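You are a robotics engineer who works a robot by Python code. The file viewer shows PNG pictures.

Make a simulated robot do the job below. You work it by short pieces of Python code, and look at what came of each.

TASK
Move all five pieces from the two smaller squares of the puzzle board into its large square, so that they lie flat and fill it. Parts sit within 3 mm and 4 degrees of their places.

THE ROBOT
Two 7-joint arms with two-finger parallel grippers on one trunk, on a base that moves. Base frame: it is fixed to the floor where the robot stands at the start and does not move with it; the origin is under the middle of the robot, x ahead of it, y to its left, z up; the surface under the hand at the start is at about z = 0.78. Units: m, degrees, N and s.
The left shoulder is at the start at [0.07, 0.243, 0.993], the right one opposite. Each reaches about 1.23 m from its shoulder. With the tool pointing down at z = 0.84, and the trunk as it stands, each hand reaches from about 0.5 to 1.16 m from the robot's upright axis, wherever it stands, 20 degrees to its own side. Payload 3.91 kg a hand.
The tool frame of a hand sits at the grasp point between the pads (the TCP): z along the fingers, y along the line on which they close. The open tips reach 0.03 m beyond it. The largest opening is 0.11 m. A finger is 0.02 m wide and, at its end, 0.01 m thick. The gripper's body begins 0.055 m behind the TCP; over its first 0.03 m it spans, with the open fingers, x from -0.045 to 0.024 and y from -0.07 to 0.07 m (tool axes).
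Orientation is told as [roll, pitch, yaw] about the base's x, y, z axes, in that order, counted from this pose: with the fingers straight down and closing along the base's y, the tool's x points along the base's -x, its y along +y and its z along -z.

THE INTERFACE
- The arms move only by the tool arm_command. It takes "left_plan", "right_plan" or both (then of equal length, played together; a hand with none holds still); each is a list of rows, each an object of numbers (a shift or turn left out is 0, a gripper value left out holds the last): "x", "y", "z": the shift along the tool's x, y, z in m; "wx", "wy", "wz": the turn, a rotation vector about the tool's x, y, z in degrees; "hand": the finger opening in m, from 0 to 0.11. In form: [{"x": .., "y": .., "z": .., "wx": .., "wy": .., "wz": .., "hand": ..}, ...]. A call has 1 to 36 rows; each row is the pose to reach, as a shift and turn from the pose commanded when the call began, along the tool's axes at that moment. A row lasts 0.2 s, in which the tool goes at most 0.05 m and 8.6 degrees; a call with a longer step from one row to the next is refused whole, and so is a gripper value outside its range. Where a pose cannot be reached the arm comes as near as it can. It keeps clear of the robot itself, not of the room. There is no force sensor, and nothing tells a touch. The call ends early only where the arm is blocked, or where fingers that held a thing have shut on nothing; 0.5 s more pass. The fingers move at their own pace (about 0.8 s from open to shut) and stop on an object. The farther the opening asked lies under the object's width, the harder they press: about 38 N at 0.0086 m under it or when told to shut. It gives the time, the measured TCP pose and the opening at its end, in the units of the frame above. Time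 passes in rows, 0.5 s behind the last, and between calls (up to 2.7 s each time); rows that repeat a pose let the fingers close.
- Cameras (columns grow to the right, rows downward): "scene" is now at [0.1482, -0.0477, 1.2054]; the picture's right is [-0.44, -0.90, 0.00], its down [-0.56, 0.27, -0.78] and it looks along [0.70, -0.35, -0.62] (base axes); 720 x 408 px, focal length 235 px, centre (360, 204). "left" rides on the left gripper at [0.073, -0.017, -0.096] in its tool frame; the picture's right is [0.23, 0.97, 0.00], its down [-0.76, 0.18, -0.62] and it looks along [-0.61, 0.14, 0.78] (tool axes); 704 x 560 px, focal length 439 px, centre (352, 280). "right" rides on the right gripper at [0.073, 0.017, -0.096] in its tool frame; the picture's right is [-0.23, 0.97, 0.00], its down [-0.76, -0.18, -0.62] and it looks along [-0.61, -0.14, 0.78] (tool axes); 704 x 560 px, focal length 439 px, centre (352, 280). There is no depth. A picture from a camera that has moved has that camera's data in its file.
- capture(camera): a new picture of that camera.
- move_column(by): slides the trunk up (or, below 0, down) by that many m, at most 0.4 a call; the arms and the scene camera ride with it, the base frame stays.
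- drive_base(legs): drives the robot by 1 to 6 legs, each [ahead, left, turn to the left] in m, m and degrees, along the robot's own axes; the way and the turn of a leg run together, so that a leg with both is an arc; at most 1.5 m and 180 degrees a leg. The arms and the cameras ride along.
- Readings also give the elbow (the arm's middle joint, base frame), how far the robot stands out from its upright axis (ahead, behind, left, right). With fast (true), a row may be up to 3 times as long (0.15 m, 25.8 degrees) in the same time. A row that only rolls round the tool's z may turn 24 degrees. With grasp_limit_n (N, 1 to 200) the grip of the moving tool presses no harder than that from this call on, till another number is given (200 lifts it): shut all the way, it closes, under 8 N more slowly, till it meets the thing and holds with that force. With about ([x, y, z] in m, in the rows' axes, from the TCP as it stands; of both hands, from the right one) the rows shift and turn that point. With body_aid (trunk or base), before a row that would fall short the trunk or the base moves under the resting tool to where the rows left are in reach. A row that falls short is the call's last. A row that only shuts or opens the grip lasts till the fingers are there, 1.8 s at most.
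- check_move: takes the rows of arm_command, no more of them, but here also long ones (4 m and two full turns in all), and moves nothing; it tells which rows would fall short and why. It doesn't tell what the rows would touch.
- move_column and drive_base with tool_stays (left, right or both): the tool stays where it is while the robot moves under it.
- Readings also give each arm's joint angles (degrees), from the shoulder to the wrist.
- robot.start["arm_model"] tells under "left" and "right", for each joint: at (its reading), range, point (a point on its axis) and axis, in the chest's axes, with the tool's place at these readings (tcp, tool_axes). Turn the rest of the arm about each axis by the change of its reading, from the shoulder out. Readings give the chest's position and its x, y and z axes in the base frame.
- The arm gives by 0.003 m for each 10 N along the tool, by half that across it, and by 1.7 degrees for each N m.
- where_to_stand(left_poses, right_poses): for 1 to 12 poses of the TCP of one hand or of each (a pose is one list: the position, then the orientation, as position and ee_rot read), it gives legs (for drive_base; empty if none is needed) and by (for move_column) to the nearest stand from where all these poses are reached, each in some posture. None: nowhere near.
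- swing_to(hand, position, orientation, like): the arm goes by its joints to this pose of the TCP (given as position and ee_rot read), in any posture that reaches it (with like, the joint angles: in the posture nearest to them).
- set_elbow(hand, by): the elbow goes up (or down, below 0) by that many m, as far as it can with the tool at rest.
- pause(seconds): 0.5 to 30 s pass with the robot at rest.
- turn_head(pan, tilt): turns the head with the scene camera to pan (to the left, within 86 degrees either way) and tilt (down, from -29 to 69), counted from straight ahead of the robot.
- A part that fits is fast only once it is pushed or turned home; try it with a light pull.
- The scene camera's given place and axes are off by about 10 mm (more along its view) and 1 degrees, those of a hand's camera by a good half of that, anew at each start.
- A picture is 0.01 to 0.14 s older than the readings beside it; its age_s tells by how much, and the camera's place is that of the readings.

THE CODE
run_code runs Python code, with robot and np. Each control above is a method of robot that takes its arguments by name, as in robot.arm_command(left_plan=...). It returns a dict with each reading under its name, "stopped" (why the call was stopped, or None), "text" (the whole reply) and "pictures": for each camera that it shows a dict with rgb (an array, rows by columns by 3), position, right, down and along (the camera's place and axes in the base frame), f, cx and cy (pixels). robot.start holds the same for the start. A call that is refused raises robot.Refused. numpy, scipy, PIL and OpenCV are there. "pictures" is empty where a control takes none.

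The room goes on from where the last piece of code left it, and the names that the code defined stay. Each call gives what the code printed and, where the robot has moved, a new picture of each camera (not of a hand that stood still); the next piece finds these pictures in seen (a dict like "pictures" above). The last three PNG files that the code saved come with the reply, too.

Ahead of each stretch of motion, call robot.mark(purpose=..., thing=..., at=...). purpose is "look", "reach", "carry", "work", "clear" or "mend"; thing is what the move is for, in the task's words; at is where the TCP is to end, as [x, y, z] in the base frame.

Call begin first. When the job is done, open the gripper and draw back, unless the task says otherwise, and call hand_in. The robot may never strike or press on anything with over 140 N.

Request:
begin()

```text
The code runs in /workdir/runs/start0.
time: 0.0
left_position: [0.8307, 0.0611, 1.0258]
left_ee_rot: [0.1, 0.2, 0.0]
left_finger_gap: 0.1101
left_joint angles: [89.7, 25.2, -64.2, 87.2, 88.0, -115.3, 61.4]
left_elbow: [0.5722, 0.4391, 1.0067]
right_position: [0.5714, -0.6798, 1.0809]
right_ee_rot: [-0.1, 0.0, 0.0]
right_finger_gap: 0.1099
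right_joint angles: [9.7, 110.5, 3.7, 101.8, 112.6, -98.4, 12.5]
right_elbow: [0.0739, -0.7483, 1.1882]
trunk travel left (down, up): [-0.438, 0.502]
robot x, y, heading: [0.0027, 0.0036, -0.1]
stands out: [0.894, 0.27, 0.535, 0.839]
chest position: [0.0078, -0.0029, 0.9911]
chest axes: [[1.0, 0.0, -0.0082], [0.0, 1.0, 0.0036], [0.0082, -0.0036, 1.0]]
head pan, tilt: [-26.2, 37.9]
at 0 s; pictures: scene, right, left
```

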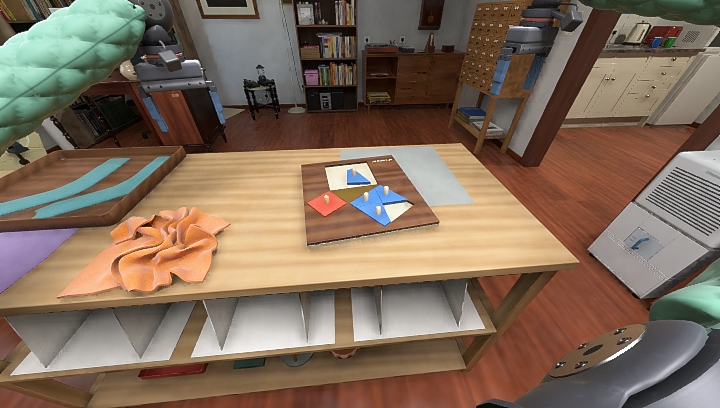

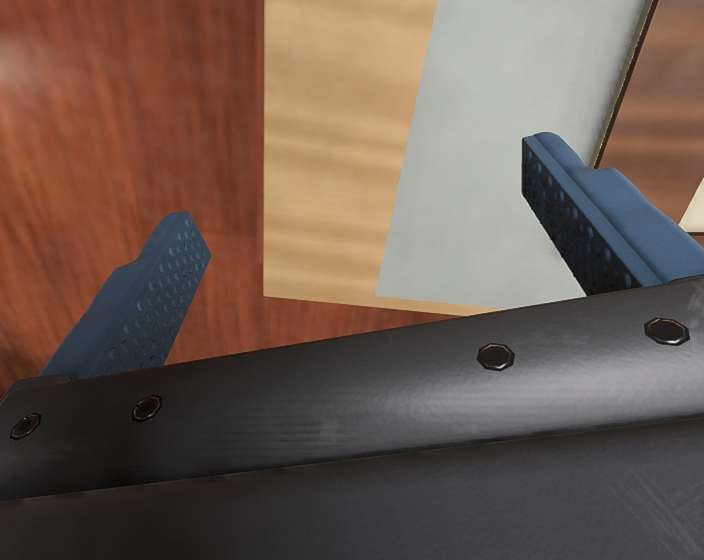

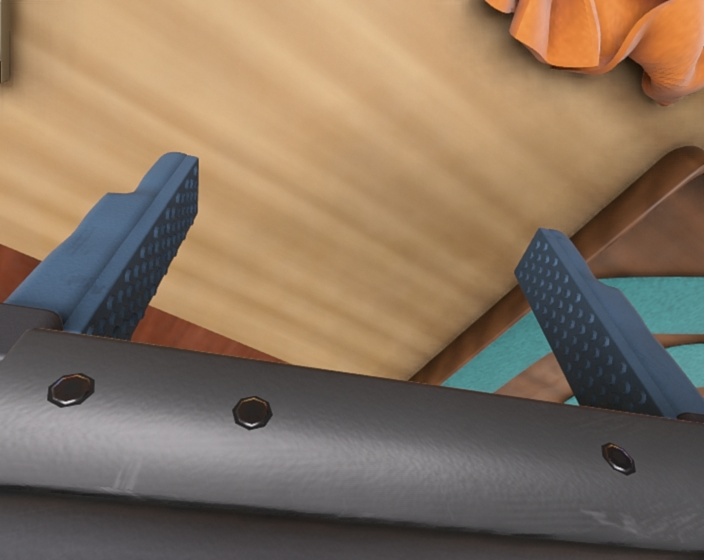

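```python
from PIL import Image
import cv2
print(robot.start.keys())
P=robot.start['pictures']
for k,v in P.items():
    print(k,{a:(b if a!='rgb' else b.shape) for a,b in v.items()})
im=Image.fromarray(P['scene']['rgb'])
im.crop((290,140,460,260)).resize((1360,960),Image.BICUBIC).save('crop.png')
print(robot.start['arm_model'])
print(robot.start['text'])
```

```text
dict_keys(['stopped', 'text', 'time', 'left_position', 'left_ee_rot', 'left_finger_gap', 'left_joint angles', 'left_elbow', 'right_position', 'right_ee_rot', 'right_finger_gap', 'right_joint angles', 'right_elbow', 'trunk travel left (down, up)', 'robot x, y, heading', 'stands out', 'chest position', 'chest axes', 'head pan, tilt', 'pictures', 'arm_model'])
scene {'position': array([ 0.1482, -0.0477,  1.2054]), 'right': array([-4.413e-01, -8.974e-01,  4.000e-04]), 'down': array([-0.5574,  0.2737, -0.7838]), 'along': array([ 0.7032, -0.3461, -0.621 ]), 'f': 235.3, 'cx': 360.0, 'cy': 204.0, 'age_s': 0.088, 'rgb': (408, 720, 3)}
right {'position': array([ 0.4975, -0.6626,  1.1762]), 'right': array([ 2.283e-01,  9.736e-01, -3.000e-04]), 'down': array([ 0.7618, -0.1783,  0.6229]), 'along': array([ 0.6063, -0.1424, -0.7824]), 'f': 438.8, 'cx': 352.0, 'cy': 280.0, 'age_s': 0.095, 'rgb': (560, 704, 3)}
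left {'position': array([0.7586, 0.0434, 1.1208]), 'right': array([-0.2274,  0.9738,  0.0018]), 'down': array([0.7625, 0.1769, 0.6223]), 'along': array([ 0.6057,  0.1429, -0.7827]), 'f': 438.8, 'cx': 352.0, 'cy': 280.0, 'age_s': 0.086, 'rgb': (560, 704, 3)}
{'left': {'at': [89.74, 25.19, -64.19, 87.18, 88.05, -115.35, 61.44], 'range': [[-66.0, 170.0], [-23.0, 147.0], [-147.0, 147.0], [2.0, 144.0], [-164.0, 164.0], [-115.0, 115.0], [-172.0, 172.0]], 'point': [[0.0618, 0.1594, 0.0007], [0.0618, 0.2461, 0.0004], [0.2087, 0.3151, 0.0007], [0.5654, 0.446, 0.0177], [0.6662, 0.3369, 0.0871], [0.8107, 0.0683, 0.2362], [0.8115, 0.068, 0.1812]], 'axis': [[0.0, -1.0, 0.0036], [-0.0036, 0.0036, 1.0], [-0.9049, -0.4255, -0.0018], [0.1886, -0.3972, -0.8981], [-0.4256, 0.7912, -0.4393], [-0.8781, -0.4783, -0.0107], [-0.0153, 0.0058, 0.9999]], 'slides': [False, False, False, False, False, False, False], 'tcp': [0.8136, 0.0672, 0.0462], 'tool_axes': [[-0.9999, -0.0003, -0.0153], [-0.0003, 1.0, -0.0058], [0.0153, -0.0058, -0.9999]]}, 'right': {'at': [9.72, 110.46, 3.74, 101.79, 112.6, -98.42, 12.48], 'range': [[-66.0, 170.0], [-23.0, 147.0], [-147.0, 147.0], [2.0, 144.0], [-164.0, 164.0], [-115.0, 115.0], [-172.0, 172.0]], 'point': [[0.0618, -0.1523, 0.0018], [0.0618, -0.2389, 0.0021], [0.0518, -0.3907, 0.0585], [0.0644, -0.7441, 0.1988], [0.2234, -0.7437, 0.2389], [0.5505, -0.671, 0.2934], [0.5514, -0.6713, 0.2384]], 'axis': [[0.0, -1.0, 0.0036], [-0.9842, -0.0006, -0.177], [-0.0619, -0.9357, 0.3474], [-0.2295, 0.3521, 0.9074], [0.9635, 0.2142, 0.1606], [0.2154, -0.9765, 0.01], [0.0162, -0.0066, -0.9998]], 'slides': [False, False, False, False, False, False, False], 'tcp': [0.5536, -0.6722, 0.1034], 'tool_axes': [[-0.9999, 0.0006, -0.0162], [0.0007, 1.0, -0.0066], [0.0162, -0.0066, -0.9998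]]}}
time: 0.0
left_position: [0.8307, 0.0611, 1.0258]
left_ee_rot: [0.1, 0.2, 0.0]
left_finger_gap: 0.1101
left_joint angles: [89.7, 25.2, -64.2, 87.2, 88.0, -115.3, 61.4]
left_elbow: [0.5722, 0.4391, 1.0067]
right_position: [0.5714, -0.6798, 1.0809]
right_ee_rot: [-0.1, 0.0, 0.0]
right_finger_gap: 0.1099
right_joint angles: [9.7, 110.5, 3.7, 101.8, 112.6, -98.4, 12.5]
right_elbow: [0.0739, -0.7483, 1.1882]
trunk travel left (down, up): [-0.438, 0.502]
robot x, y, heading: [0.0027, 0.0036, -0.1]
stands out: [0.894, 0.27, 0.535, 0.839]
chest position: [0.0078, -0.0029, 0.9911]
chest axes: [[1.0, 0.0, -0.0082], [0.0, 1.0, 0.0036], [0.0082, -0.0036, 1.0]]
head pan, tilt: [-26.2, 37.9]
at 0 s; pictures: crop.png
```

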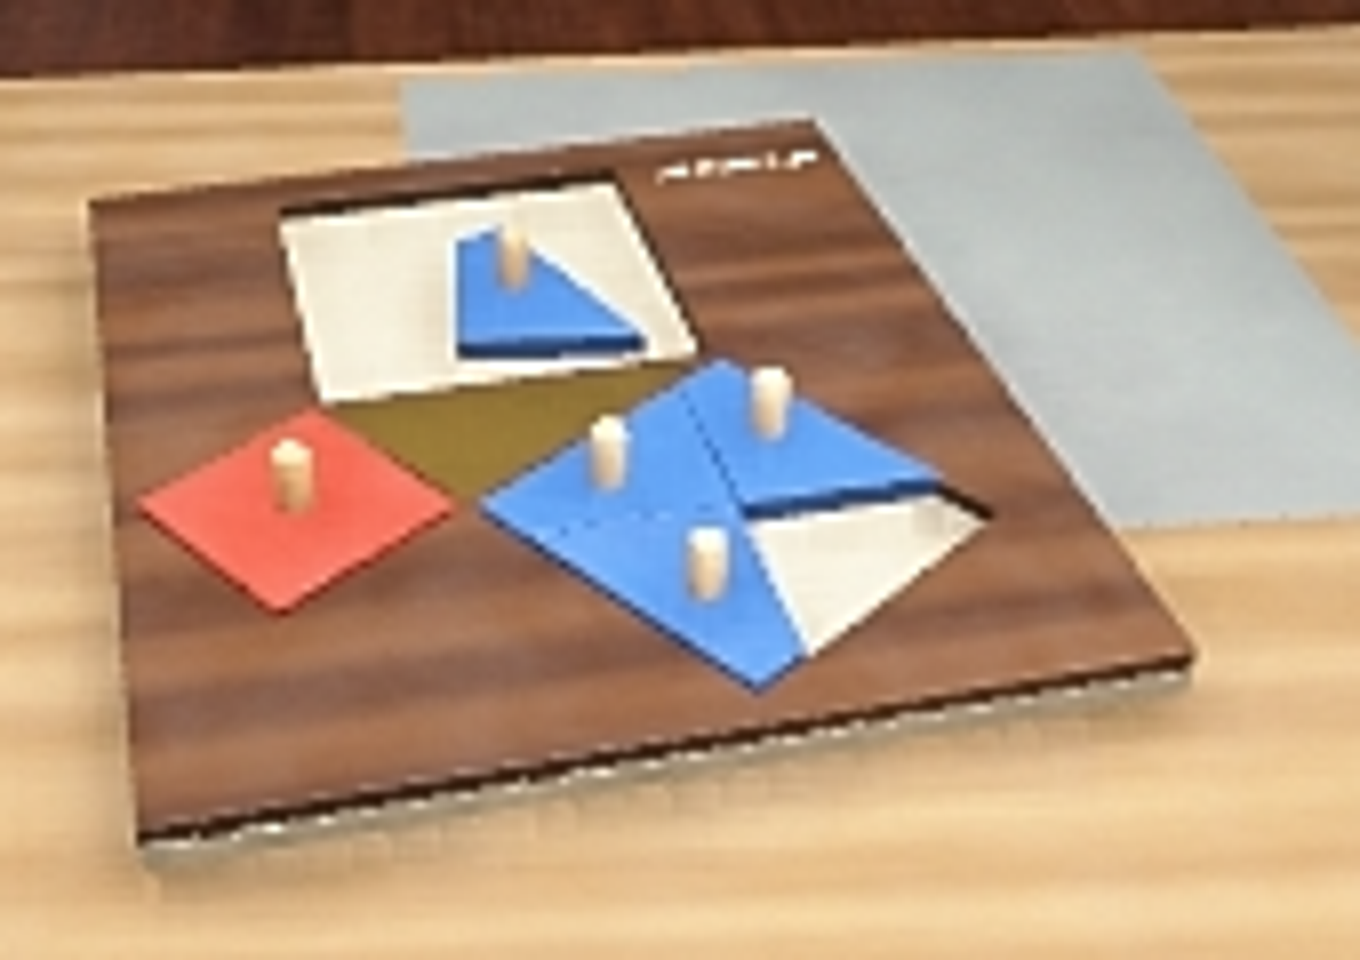

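```python
from scipy.spatial.transform import Rotation as Rot
def ray(c,u,v):
    d=np.array(c['along'])+(u-c['cx'])/c['f']*np.array(c['right'])+(v-c['cy'])/c['f']*np.array(c['down'])
    return d
def bp(c,u,v,z):
    d=ray(c,u,v);p=np.array(c['position']);return p+d*(z-p[2])/d[2]
def proj(c,X):
    X=np.asarray(X,float)-np.array(c['position'])
    a=X@np.array(c['along'])
    return np.stack([c['cx']+c['f']*(X@np.array(c['right']))/a,c['cy']+c['f']*(X@np.array(c['down']))/a],-1)
def rect(c,z,x0,x1,y0,y1,res=0.0005):
    # top view: up = +x, left = +y
    xs=np.arange(x1,x0,-res);ys=np.arange(y1,y0,-res)
    X,Y=np.meshgrid(xs,ys,indexing='ij')
    uv=proj(c,np.stack([X,Y,np.full_like(X,z)],-1)).astype(np.float32)
    return cv2.remap(c['rgb'],uv[...,0]-0.5,uv[...,1]-0.5,cv2.INTER_CUBIC)
sc=P['scene']
def cr(a,b): return 290+a/8,140+b/8
for n,p in dict(b1=(90,203),b2=(815,120),b3=(1195,650),b4=(138,835),L1=(278,208),L2=(615,170),L3=(698,355),L4=(322,403),r1=(315,405),r2=(452,505),r3=(280,610),r4=(138,503),m1=(725,358),m2=(992,513),m3=(760,690),m4=(482,503)).items():
    print(n,bp(sc,*cr(*p),0.795).round(4))
Image.fromarray(rect(sc,0.795,0.35,0.95,-0.65,-0.05,0.0006)).save('rect.png')
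```

```text
b1 [ 0.9023 -0.1868  0.795 ]
b2 [ 0.8292 -0.5181  0.795 ]
b3 [ 0.4589 -0.4281  0.795 ]
b4 [ 0.5319 -0.1009  0.795 ]
L1 [ 0.8614 -0.2601  0.795 ]
L2 [ 0.827  -0.4096  0.795 ]
L3 [ 0.6781 -0.3688  0.795 ]
L4 [ 0.7123 -0.2248  0.795 ]
r1 [ 0.7122 -0.222   0.795 ]
r2 [ 0.6333 -0.244   0.795 ]
r3 [ 0.6069 -0.1707  0.795 ]
r4 [ 0.6832 -0.1449  0.795 ]
m1 [ 0.6716 -0.3773  0.795 ]
m2 [ 0.5456 -0.4122  0.795 ]
m3 [ 0.5046 -0.2931  0.795 ]
m4 [ 0.6297 -0.254   0.795 ]
at 0 s; pictures: rect.png
```

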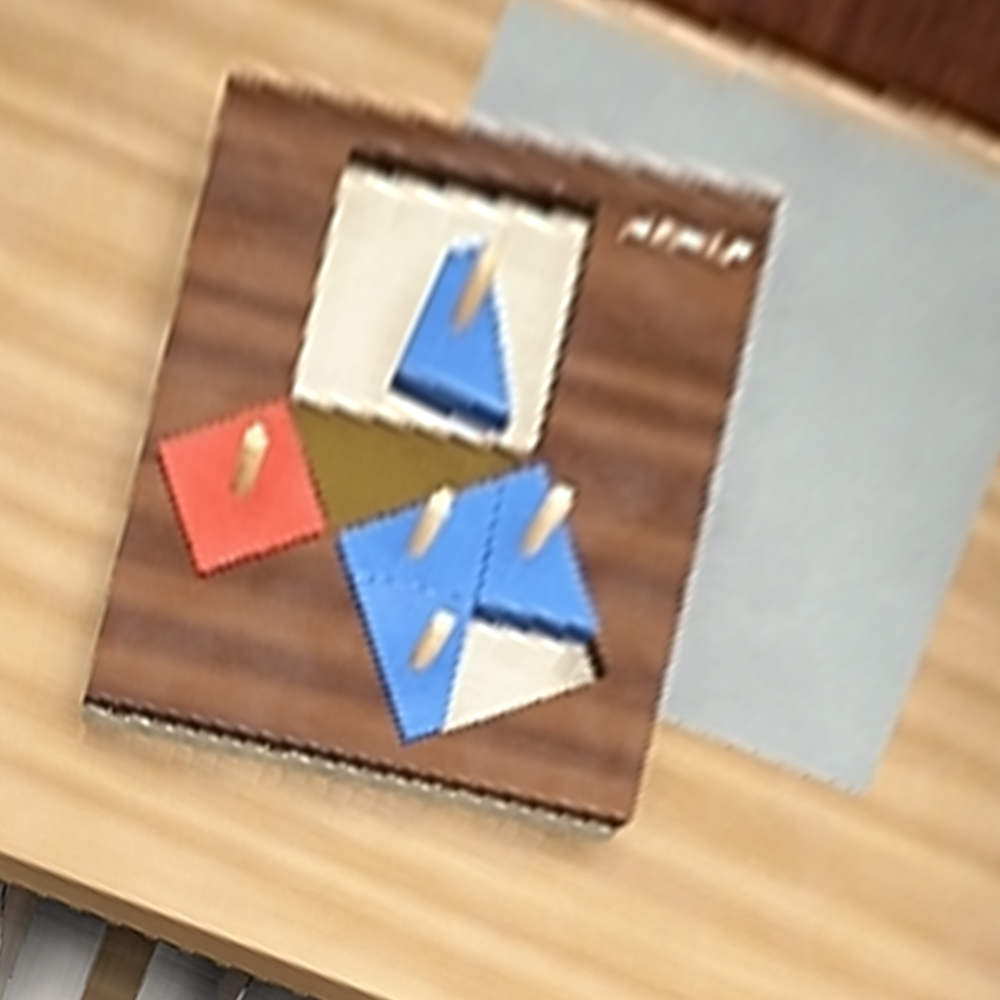

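```python
R0=np.diag([-1.,1,-1])
def R_of(e): return Rot.from_euler('xyz',e,degrees=True).as_matrix()@R0
def e_of(R): return Rot.from_matrix(R@R0.T).as_euler('xyz',degrees=True)
S=robot.start
cmd={'p':np.array(S['right_position']),'R':R_of(S['right_ee_rot']),'g':0.11}
c=P['right'];Rm=R_of(S['right_ee_rot'])
camp_t=Rm.T@(c['position']-np.array(S['right_position']));camR_t=Rm.T@np.stack([c['right'],c['down'],c['along']],1)
print(camp_t,camR_t.T)
def simcam(p,yaw):
    R=R_of([0,0,yaw]);A=R@camR_t
    return dict(position=np.array(p)+R@camp_t,right=A[:,0],down=A[:,1],along=A[:,2],f=438.8,cx=352,cy=280)
def simview(p,yaw):
    c=simcam(p,yaw)
    U,V=np.meshgrid(np.arange(704),np.arange(560))
    d=c['along']+((U-352)/438.8)[...,None]*c['right']+((V-280)/438.8)[...,None]*c['down']
    X=c['position']+d*((0.795-c['position'][2])/d[...,2])[...,None]
    uv=proj(sc,X).astype(np.float32)
    im=cv2.remap(sc['rgb'],uv[...,0],uv[...,1],cv2.INTER_LINEAR)
    cv2.fillPoly(im,[np.array([[0,390],[704,275],[704,560],[0,560]])],(40,40,40))
    return im[:400]
Image.fromarray(np.vstack([np.hstack([simview([0.60,-0.47,1.06],40),simview([0.62,-0.43,1.04],45)]),np.hstack([simview([0.70,-0.37,0.95],55),simview([0.755,-0.33,0.88],60)])])).save('sim.png')
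def mkrows(wps,step=0.035,astep=7.5,g=None,start=None,nmin=2,ease=True):
    """wps: list of (pos, yaw); smooth path through them from the commanded pose"""
    from scipy.interpolate import PchipInterpolator
    st=start or cmd
    e0=e_of(st['R'])
    Q=[np.r_[st['p'],e0]]
    for p,y in wps:
        e=[0,0,y] if np.isscalar(y) else y
        Q.append(np.r_[p,e])
    Q=np.array(Q,float)
    d=np.maximum(np.linalg.norm(np.diff(Q[:,:3],axis=0),axis=1)/step,np.linalg.norm(np.diff(Q[:,3:],axis=0),axis=1)/astep)+1e-6
    s=np.r_[0,np.cumsum(d)];f=PchipInterpolator(s,Q)
    n=max(nmin,int(np.ceil(s[-1]*(1.25 if ease else 1))))
    while True:
        t=np.arange(0,n+1)/n
        tt=0.5*t+0.5*(3*t*t-2*t**3) if ease else t
        q=f(tt*s[-1])
        if np.linalg.norm(np.diff(q[:,:3],axis=0),axis=1).max()<0.048 and np.linalg.norm(np.diff(q[:,3:],axis=0),axis=1).max()<8.4: break
        n+=1
    rows=[]
    for i,x in enumerate(q[1:]):
        dp=st['R'].T@(x[:3]-st['p']);w=Rot.from_matrix(st['R'].T@R_of(x[3:])).as_rotvec(degrees=True)
        r=dict(x=float(dp[0]),y=float(dp[1]),z=float(dp[2]),wx=float(w[0]),wy=float(w[1]),wz=float(w[2]))
        if g is not None: r['hand']=float(g)
        rows.append(r)
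    return rows,q[-1]
rows,q=mkrows([([0.61,-0.45,1.05],42),([0.70,-0.37,0.95],55),([0.755,-0.33,0.83],60)])
print(len(rows));print(robot.check_move(right_plan=rows)['text'])
rows,q=mkrows([([0.755,-0.33,0.83],60),([0.82,-0.28,0.83],-22)],step=0.045,astep=8.3,ease=False)
print(len(rows));print(robot.check_move(right_plan=rows)['text'])
```

```text
[ 0.0739      0.01703364 -0.09532987] [[-0.2283      0.97359904 -0.00139925]
 [-0.7618     -0.17938689 -0.62258786]
 [-0.6063     -0.14103424  0.78264734]]
19
every row is in reach
36
every row is in reach
at 0 s; pictures: scene, sim.png
```

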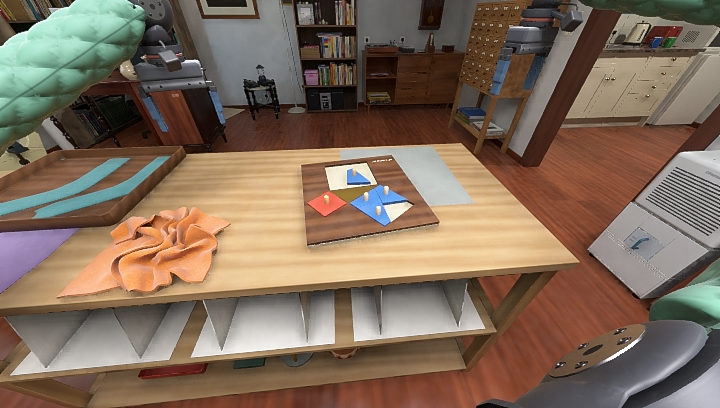

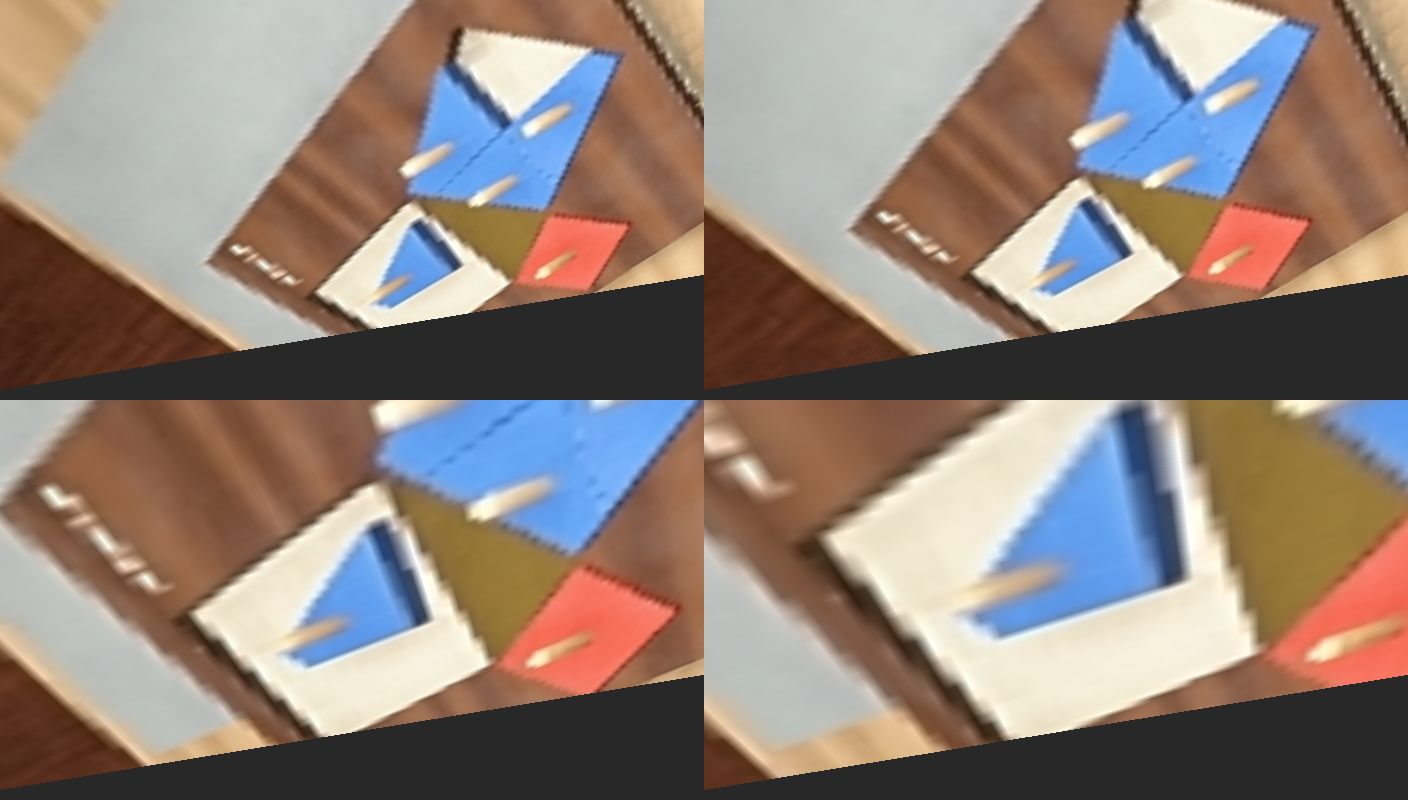

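```python
views=[]
def keep(r,tag):
    c=r['pictures'].get('right') if r.get('pictures') else None
    r2=robot.capture(camera='right');c=r2['pictures']['right']
    rr=r2 if 'right_position' in r2 else r
    v=dict(c);v.update(tag=tag,p=np.array(rr['right_position']),e=np.array(rr['right_ee_rot']),gap=rr['right_finger_gap'],cp=cmd['p'].copy(),cR=cmd['R'].copy())
    views.append(v);return v
def go(wps,g=None,tag='',extra={},**k):
    rows,q=mkrows(wps,g=g,**k)
    r=robot.arm_command(right_plan=rows,**extra)
    cmd['p']=q[:3].copy();cmd['R']=R_of(q[3:])
    if g is not None: cmd['g']=g
    print(len(rows),'rows; stopped:',r['stopped'],'| t',r['time'],r['right_position'],r['right_ee_rot'],r['right_finger_gap'],r['right_joint angles'])
    v=keep(r,tag);print('view',len(views)-1,v['p'],v['e'],v['gap'])
    return r
v=dict(P['right']);v.update(tag='start',p=np.array(S['right_position']),e=np.array(S['right_ee_rot']),gap=0.11,cp=cmd['p'].copy(),cR=cmd['R'].copy());views.append(v)
robot.mark(purpose='reach',thing='loose blue piece in the large square',at=[0.755,-0.33,0.83])
r=go([([0.625,-0.43,1.05],42)],tag='in1')
print(r['text'])
```

```text
10 rows; stopped: None | t 3.2 [0.6226, -0.4299, 1.0516] [0.2, 0.1, 42.1] 0.1099 [-15.5, 123.3, 26.4, 114.4, 122.0, -83.6, -7.3]
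view 1 [ 0.6226 -0.4299  1.0516] [ 0.2  0.1 42.1] 0.1099
time: 3.2
left_position: [0.8303, 0.0613, 1.026]
left_ee_rot: [0.1, 0.2, 0.0]
left_finger_gap: 0.1101
left_joint angles: [89.8, 25.1, -64.2, 87.3, 88.1, -115.5, 61.6]
left_elbow: [0.575, 0.4425, 1.0069]
right_position: [0.6226, -0.4299, 1.0516]
right_ee_rot: [0.2, 0.1, 42.1]
right_finger_gap: 0.1099
right_joint angles: [-15.5, 123.3, 26.4, 114.4, 122.0, -83.6, -7.3]
right_elbow: [0.1815, -0.6864, 1.2849]
right joints allow a turn about the tool's z of: [190.0, -170.0]
trunk travel left (down, up): [-0.438, 0.502]
robot x, y, heading: [0.0027, 0.0036, -0.1]
stands out: [0.894, 0.27, 0.536, 0.789]
chest position: [0.0089, -0.0022, 0.993]
chest axes: [[1.0, 0.0001, -0.0088], [-0.0001, 1.0, 0.0025], [0.0088, -0.0025, 1.0]]
head pan, tilt: [-26.2, 37.9]
at 3 s; pictures: scene, right
```

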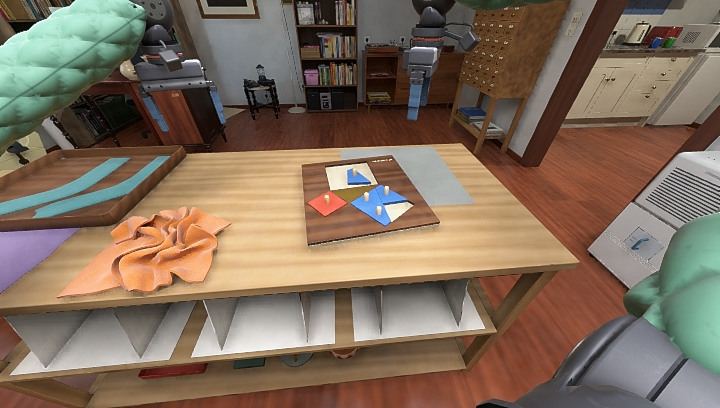

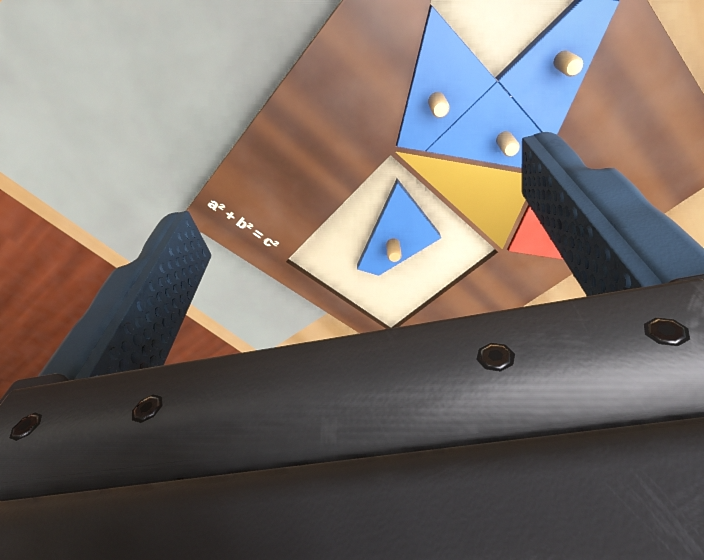

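```python
v=views[1]
Image.fromarray(v['rgb']).crop((270,0,640,340)).resize((1480,1360),Image.BICUBIC).save('crop.png')
def tri(obs):
    A=np.zeros((3,3));b=np.zeros(3)
    for c,u,w in obs:
        d=ray(c,u,w);d/=np.linalg.norm(d);M=np.eye(3)-np.outer(d,d);A+=M;b+=M@c['position']
    X=np.linalg.solve(A,b);return X,[ (proj(c,X)-[u,w]).round(1) for c,u,w in obs]
print(tri([(sc,*cr(615,170)),(v,287,261)]))
print(tri([(sc,*cr(698,355)),(v,393,155)]))
print(tri([(sc,*cr(322,403)),(v,498,250)]))
print(tri([(sc,*cr(725,358)),(v,397,148)]))
Image.fromarray(rect(v,0.795,0.45,0.95,-0.6,-0.1,0.0005)).save('rect.png')
```

```text
(array([ 0.80506466, -0.39930497,  0.80678425]), [array([0.3, 0.3]), array([0.3, 1.6])])
(array([ 0.66822408, -0.36499826,  0.80070596]), [array([0.6, 0.4]), array([0.5, 2.5])])
(array([ 0.70119149, -0.22376456,  0.79956311]), [array([0.9, 0.8]), array([0.6, 3.4])])
(array([ 0.65820807, -0.36853188,  0.80574997]), [array([-0.1, -0. ]), array([-0.1, -0.4])])
at 3 s; pictures: crop.png, rect.png
```

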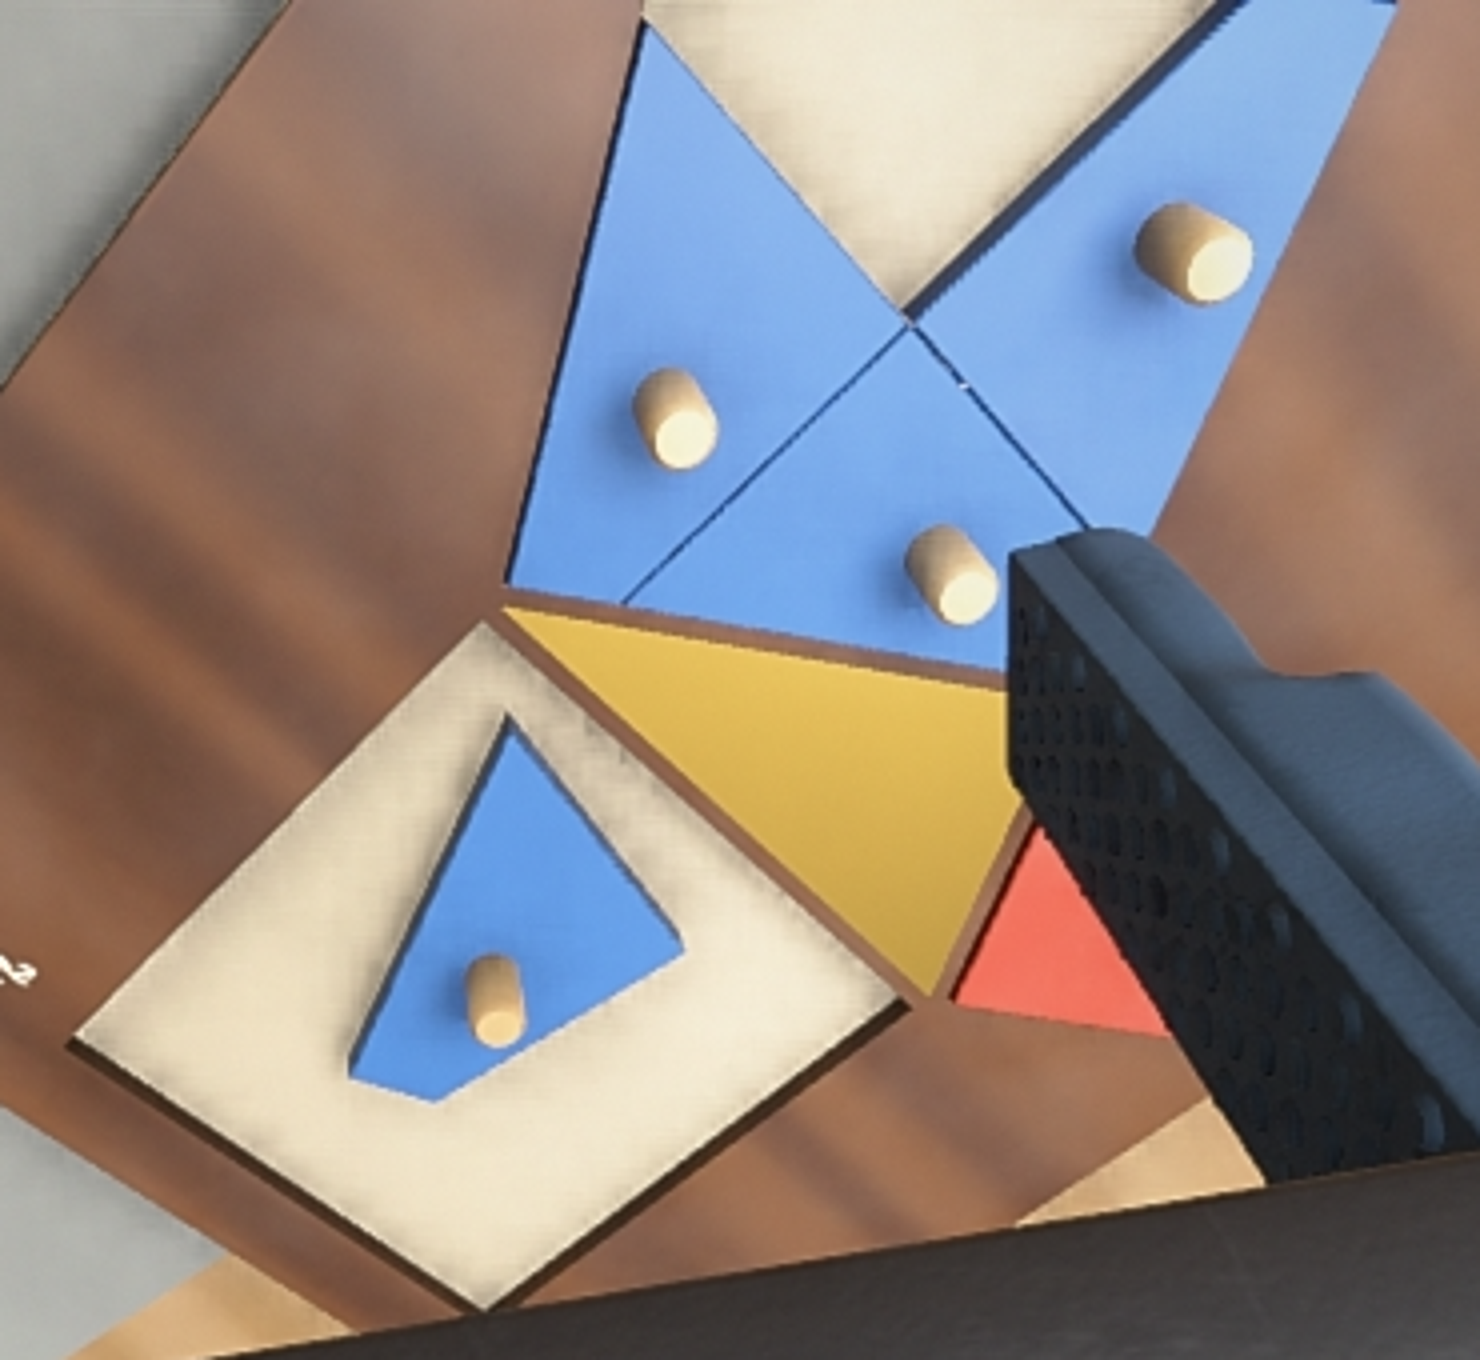

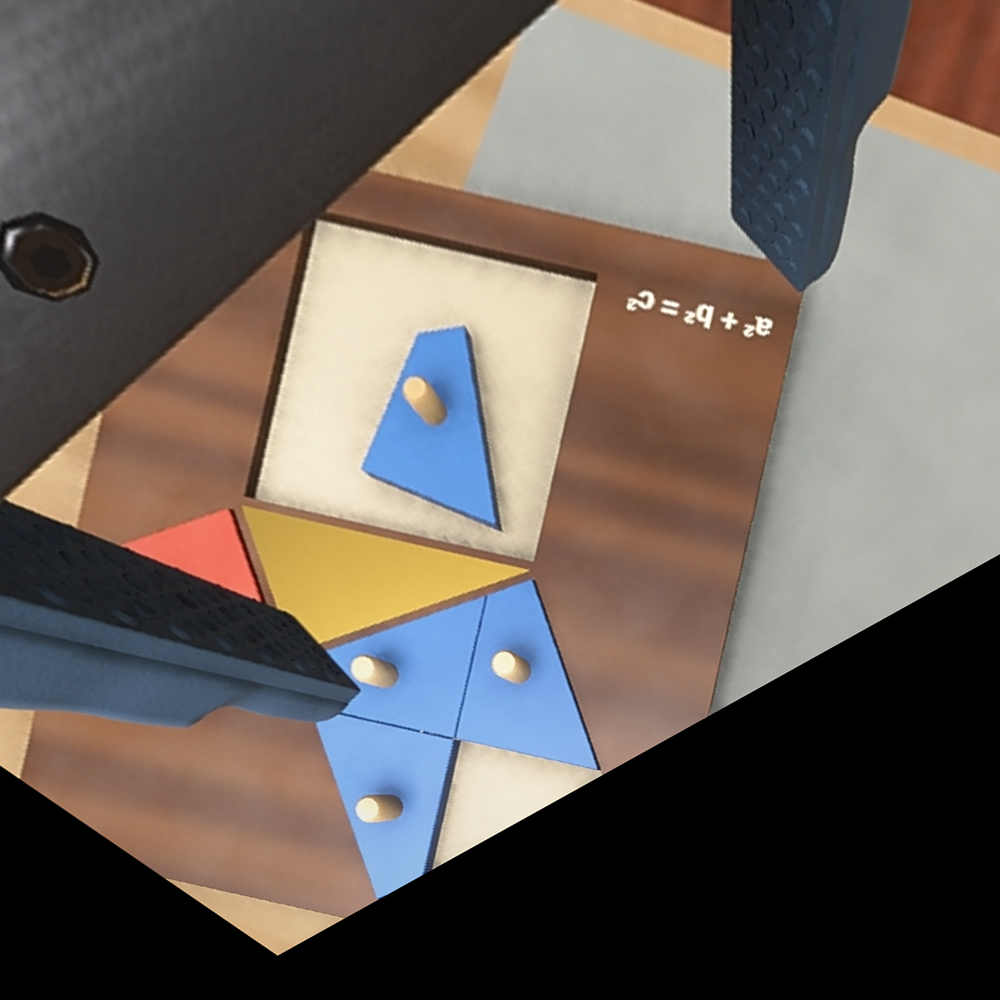

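```python
robot.mark(purpose='reach',thing='loose blue piece in the large square',at=[0.742,-0.317,0.838])
r=go([([0.70,-0.355,0.96],52)],g=0.10,tag='in2')
v=views[-1]
Image.fromarray(v['rgb']).crop((150,0,620,360)).resize((1410,1080),Image.BICUBIC).save('crop.png')
```

```text
5 rows; stopped: None | t 4.7 [0.6981, -0.3558, 0.9613] [0.3, 0.0, 51.9] 0.0997 [-31.7, 131.9, 32.0, 111.3, 120.8, -71.6, -12.8]
view 2 [ 0.6981 -0.3558  0.9613] [ 0.3  0.  51.9] 0.0997
at 5 s; pictures: scene, right, crop.png
```

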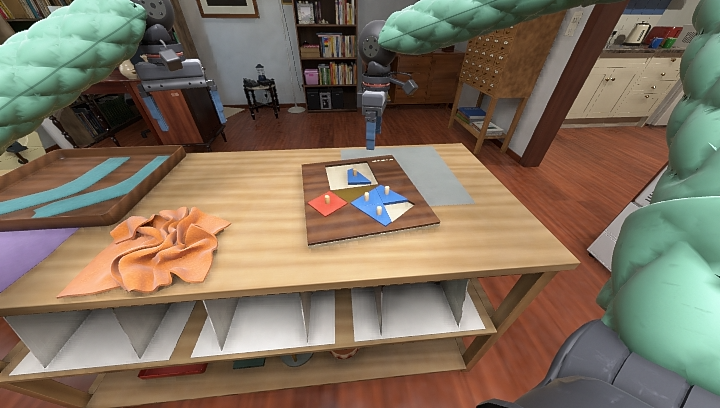

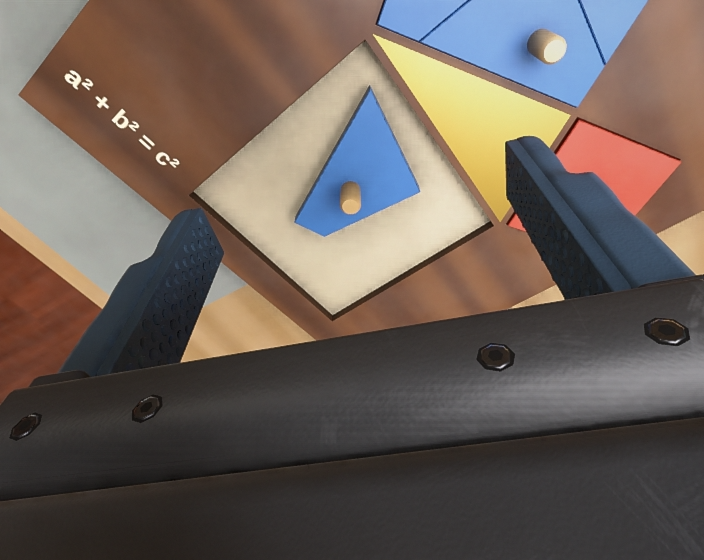

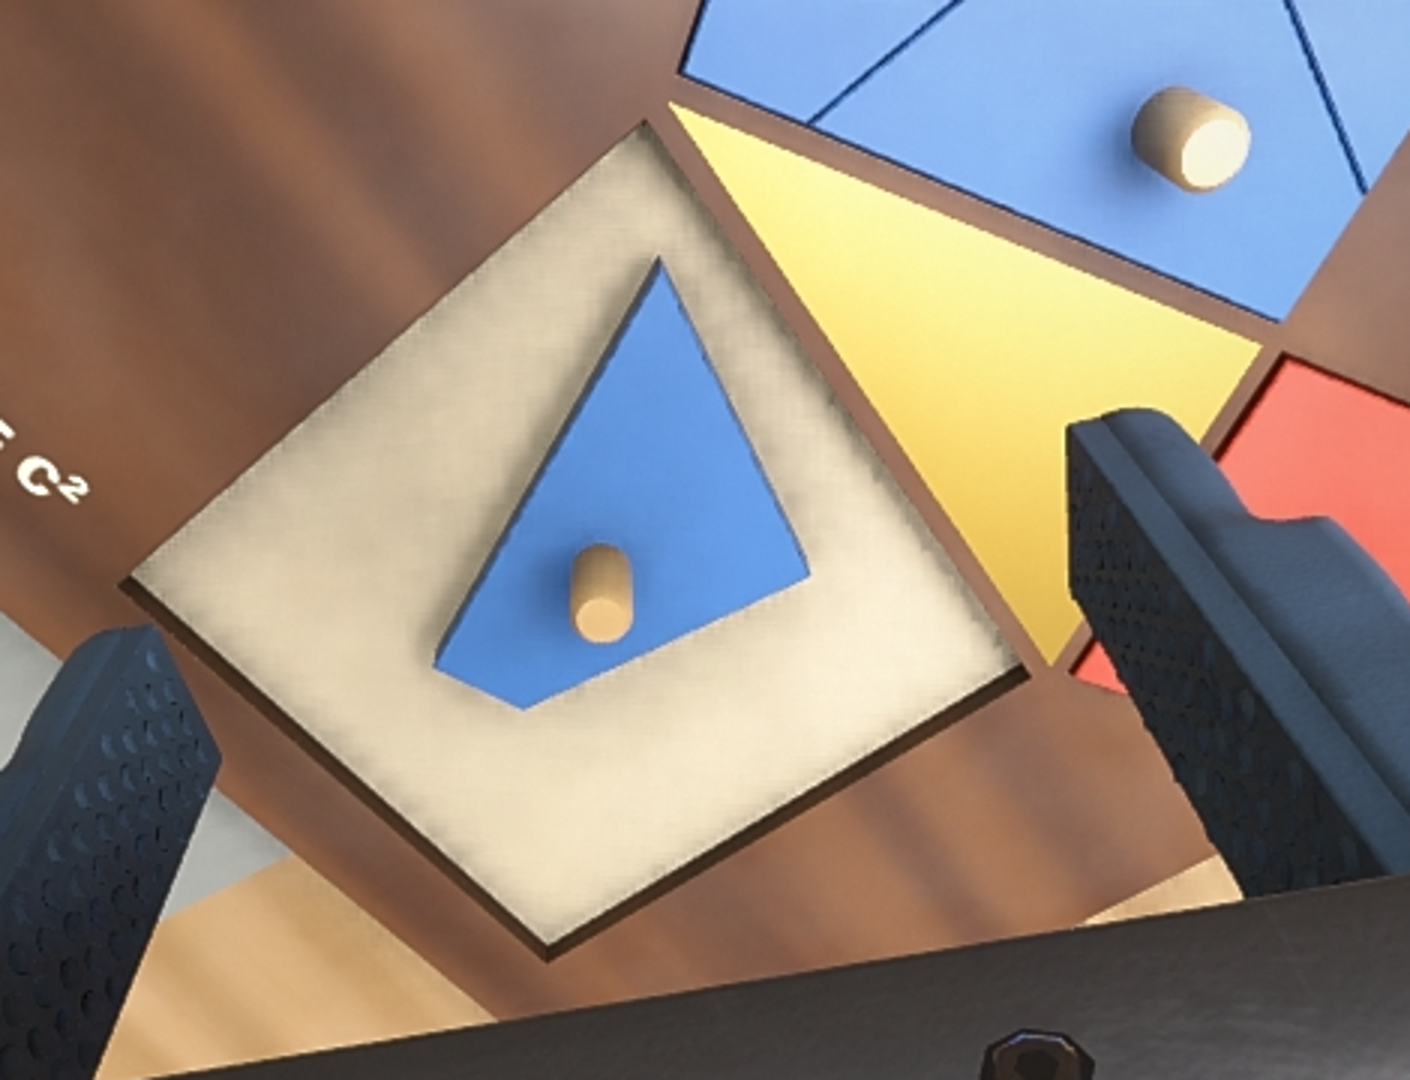

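```python
from scipy.ndimage import map_coordinates, gaussian_filter1d
from scipy.optimize import least_squares
def lum(v):
    if 'Y' not in v: v['Y']=v['rgb'].astype(float)@[0.299,0.587,0.114]
    return v['Y']
def edgepts(v,a,b,inside,pol,hw=2.5,t0=0.08,t1=0.92,seg=8,minc=4,mask=None):
    """a,b continuous pixel coords; inside: a pixel on the inner side; pol: sign of luminance change going outward (0 any)"""
    a=np.array(a,float);b=np.array(b,float);L=np.linalg.norm(b-a);t=(b-a)/L;n=np.array([-t[1],t[0]])
    if n@(np.array(inside)-a)>0:n=-n
    Y=lum(v);out=[];o=np.arange(-hw-2,hw+2.01,0.1)
    for s in np.arange(t0*L+seg/2,t1*L-seg/2+1e-6,seg):
        c=a+t*s
        if not(6<c[0]<Y.shape[1]-6 and 6<c[1]<Y.shape[0]-6):continue
        if mask is not None and mask[int(c[1]),int(c[0])]:continue
        ss=np.arange(-seg/2,seg/2,0.5)+0.25
        pts=c+ss[:,None,None]*t+o[None,:,None]*n
        pr=map_coordinates(Y,[pts[...,1]-0.5,pts[...,0]-0.5],order=1).mean(0)
        g=gaussian_filter1d(pr,4,order=1)*10
        g=np.abs(g) if pol==0 else g*pol
        ok=np.abs(o)<=hw;i=np.argmax(np.where(ok,g,-1e9))
        if g[i]<minc or abs(o[i])>hw-0.15:continue
        out.append(c+n*o[i])
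    return np.array(out).reshape(-1,2)
def fitline(p):
    w=np.ones(len(p),bool)
    for _ in range(4):
        m=p[w].mean(0);u,s,vt=np.linalg.svd(p[w]-m);n=vt[1];r=(p-m)@n
        w=np.abs(r)<max(0.25,2.5*1.48*np.median(np.abs(r)))
    return np.r_[n,-n@m],r[w].std(),w.sum()
def polyfit_img(v,C,pols,rng=None):
    C=np.array(C,float);n=len(C)
    for it in range(2):
        Ls=[];info=[]
        for i in range(n):
            t0,t1=(rng or {}).get(i,(0.08,0.92))
            p=edgepts(v,C[i],C[(i+1)%n],C.mean(0),pols[i],t0=t0,t1=t1,seg=5)
            l,sd,k=fitline(p);Ls.append(l);info.append((round(sd,2),int(k)))
        C=np.array([(lambda x:x[:2]/x[2])(np.cross(Ls[i-1],Ls[i])) for i in range(n)])
    return C,info
c1=lambda L:[(270+a/4,b/4) for a,b in L];c2=lambda L:[(150+a/3,b/3) for a,b in L]
obs={1:{},2:{}}
# large square corners: NR, NL, FL, FR ; polarity going outward from the recess
obs[1]['L'],i1=polyfit_img(views[1],c1([(484,620),(912,1005),(485,1322),(66,1043)]),[-1,1,1,-1])
obs[2]['L'],i2=polyfit_img(views[2],c2([(645,120),(1031,675),(548,962),(118,585)]),[-1,1,1,-1])
# piece: O (centre vertex), A (acute), Q (square corner), B (obtuse)
obs[1]['P'],i3=polyfit_img(views[1],c1([(685,950),(511,728),(349,1075),(435,1103)]),[-1,-1,1,1])
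obs[2]['P'],i4=polyfit_img(views[2],c2([(810,574),(662,262),(435,667),(524,710)]),[1,-1,1,1])
obs[1]['T'],i5=polyfit_img(views[1],c1([(500,606),(1075,700),(931,997)]),[-1,-1,-1],{0:(0.08,0.82),1:(0.42,0.92)})
obs[2]['T'],i6=polyfit_img(views[2],c2([(667,100),(1262,346),(1050,667)]),[-1,-1,-1],{1:(0.03,0.28)})
print(i1,i2,i3,i4,i5,i6,sep='\n')
for k in 'LPT':
    X=[]
    for a,b in zip(obs[1][k],obs[2][k]):
        x,e=tri([(views[1],*a),(views[2],*b)]);X.append(x);print(k,a.round(1),b.round(1),x.round(4),e)
    for vi in (1,2):
        X=np.array([bp(views[vi],*a,0.80) for a in obs[vi][k]]);d=np.roll(X,-1,0)-X
        print(vi,np.linalg.norm(d,axis=1).round(4),np.degrees(np.arctan2(d[:,1],d[:,0])).round(2),X.mean(0).round(4))
im=Image.new('RGB',(1440,1440))
for j,vi in enumerate((0,2)):
    I=Image.fromarray(views[vi]['rgb'])
    im.paste(I.crop((150,195,240,285)).resize((720,720),Image.BICUBIC),(0,720*j));im.paste(I.crop((490,120,580,210)).resize((720,720),Image.BICUBIC),(720,720*j))
im.save('crop.png')
```

```text
[(np.float64(0.05), 24), (np.float64(0.0), 22), (np.float64(0.04), 21), (np.float64(0.08), 25)]
[(np.float64(0.13), 17), (np.float64(0.03), 31), (np.float64(0.05), 32), (np.float64(0.09), 39)]
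[(np.float64(0.12), 11), (np.float64(0.11), 16), (np.float64(0.05), 3), (np.float64(0.06), 12)]
[(np.float64(0.07), 19), (np.float64(0.17), 26), (np.float64(0.04), 5), (np.float64(0.11), 18)]
[(np.float64(0.06), 21), (np.float64(0.08), 8), (np.float64(0.04), 24)]
[(np.float64(0.03), 36), (np.float64(0.07), 6), (np.float64(0.06), 38)]
L [390.6 154.9] [365.1  40.2] [ 0.6708 -0.3659  0.791 ] [array([-0.5,  0. ]), array([0.8, 0. ])]
L [498.5 252. ] [494.1 225.8] [ 0.7039 -0.2187  0.7897] [array([-0.3, -0.3]), array([0.5, 0.4])]
L [391.4 332.3] [332.2 321.4] [ 0.8313 -0.2655  0.8136] [array([-0.2,  0.1]), array([ 0.4, -0.1])]
L [285.6 261.7] [188.7 195.2] [ 0.8133 -0.399   0.7952] [array([-0., -0.]), array([ 0.1, -0. ])]
1 [0.1464 0.1459 0.1464 0.1456] [  77.36  -12.62 -102.77  167.39] [ 0.7548 -0.3126  0.8   ]
2 [0.1447 0.1444 0.1447 0.1437] [  77.46  -12.73 -102.8   167.29] [ 0.7559 -0.3127  0.8   ]
P [441.4 238.2] [421.7 191.5] [ 0.7141 -0.2824  0.7989] [array([-0.1, -0.1]), array([0.2, 0.1])]
P [397.8 182.9] [371.6  88.3] [ 0.6859 -0.3494  0.8   ] [array([-0., -0.]), array([ 0.1, -0. ])]
P [357.5 269.5] [294.6 222.8] [ 0.7843 -0.3337  0.7999] [array([-0.2,  0.1]), array([ 0.4, -0.1])]
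P [378.9 275.8] [324.5 236.8] [ 0.7805 -0.3113  0.8003] [array([-0.3,  0.1]), array([ 0.4, -0.1])]
1 [0.072  0.0993 0.0229 0.0725] [-112.59    9.08   98.93  157.16] [ 0.741  -0.3192  0.8   ]
2 [0.072  0.0998 0.0228 0.0728] [-112.8     8.91   99.24  157.08] [ 0.7413 -0.3194  0.8   ]
T [394.6 151.4] [372.3  33.7] [ 0.6658 -0.3652  0.7934] [array([-0.5,  0. ]), array([0.8, 0. ])]
T [537.1 175.9] [571.  115.2] [ 0.6244 -0.2444  0.7916] [array([-0.5, -0.3]), array([0.6, 0.5])]
T [502.3 249.4] [500.4 222.8] [ 0.6992 -0.218   0.7908] [array([-0.2, -0.2]), array([0.3, 0.3])]
1 [0.1245 0.0769 0.1463] [ 109.08   19.   -102.65] [ 0.6607 -0.28    0.8   ]
2 [0.1233 0.0764 0.1453] [ 109.1    19.26 -102.63] [ 0.6625 -0.2804  0.8   ]
at 5 s; pictures: crop.png
```

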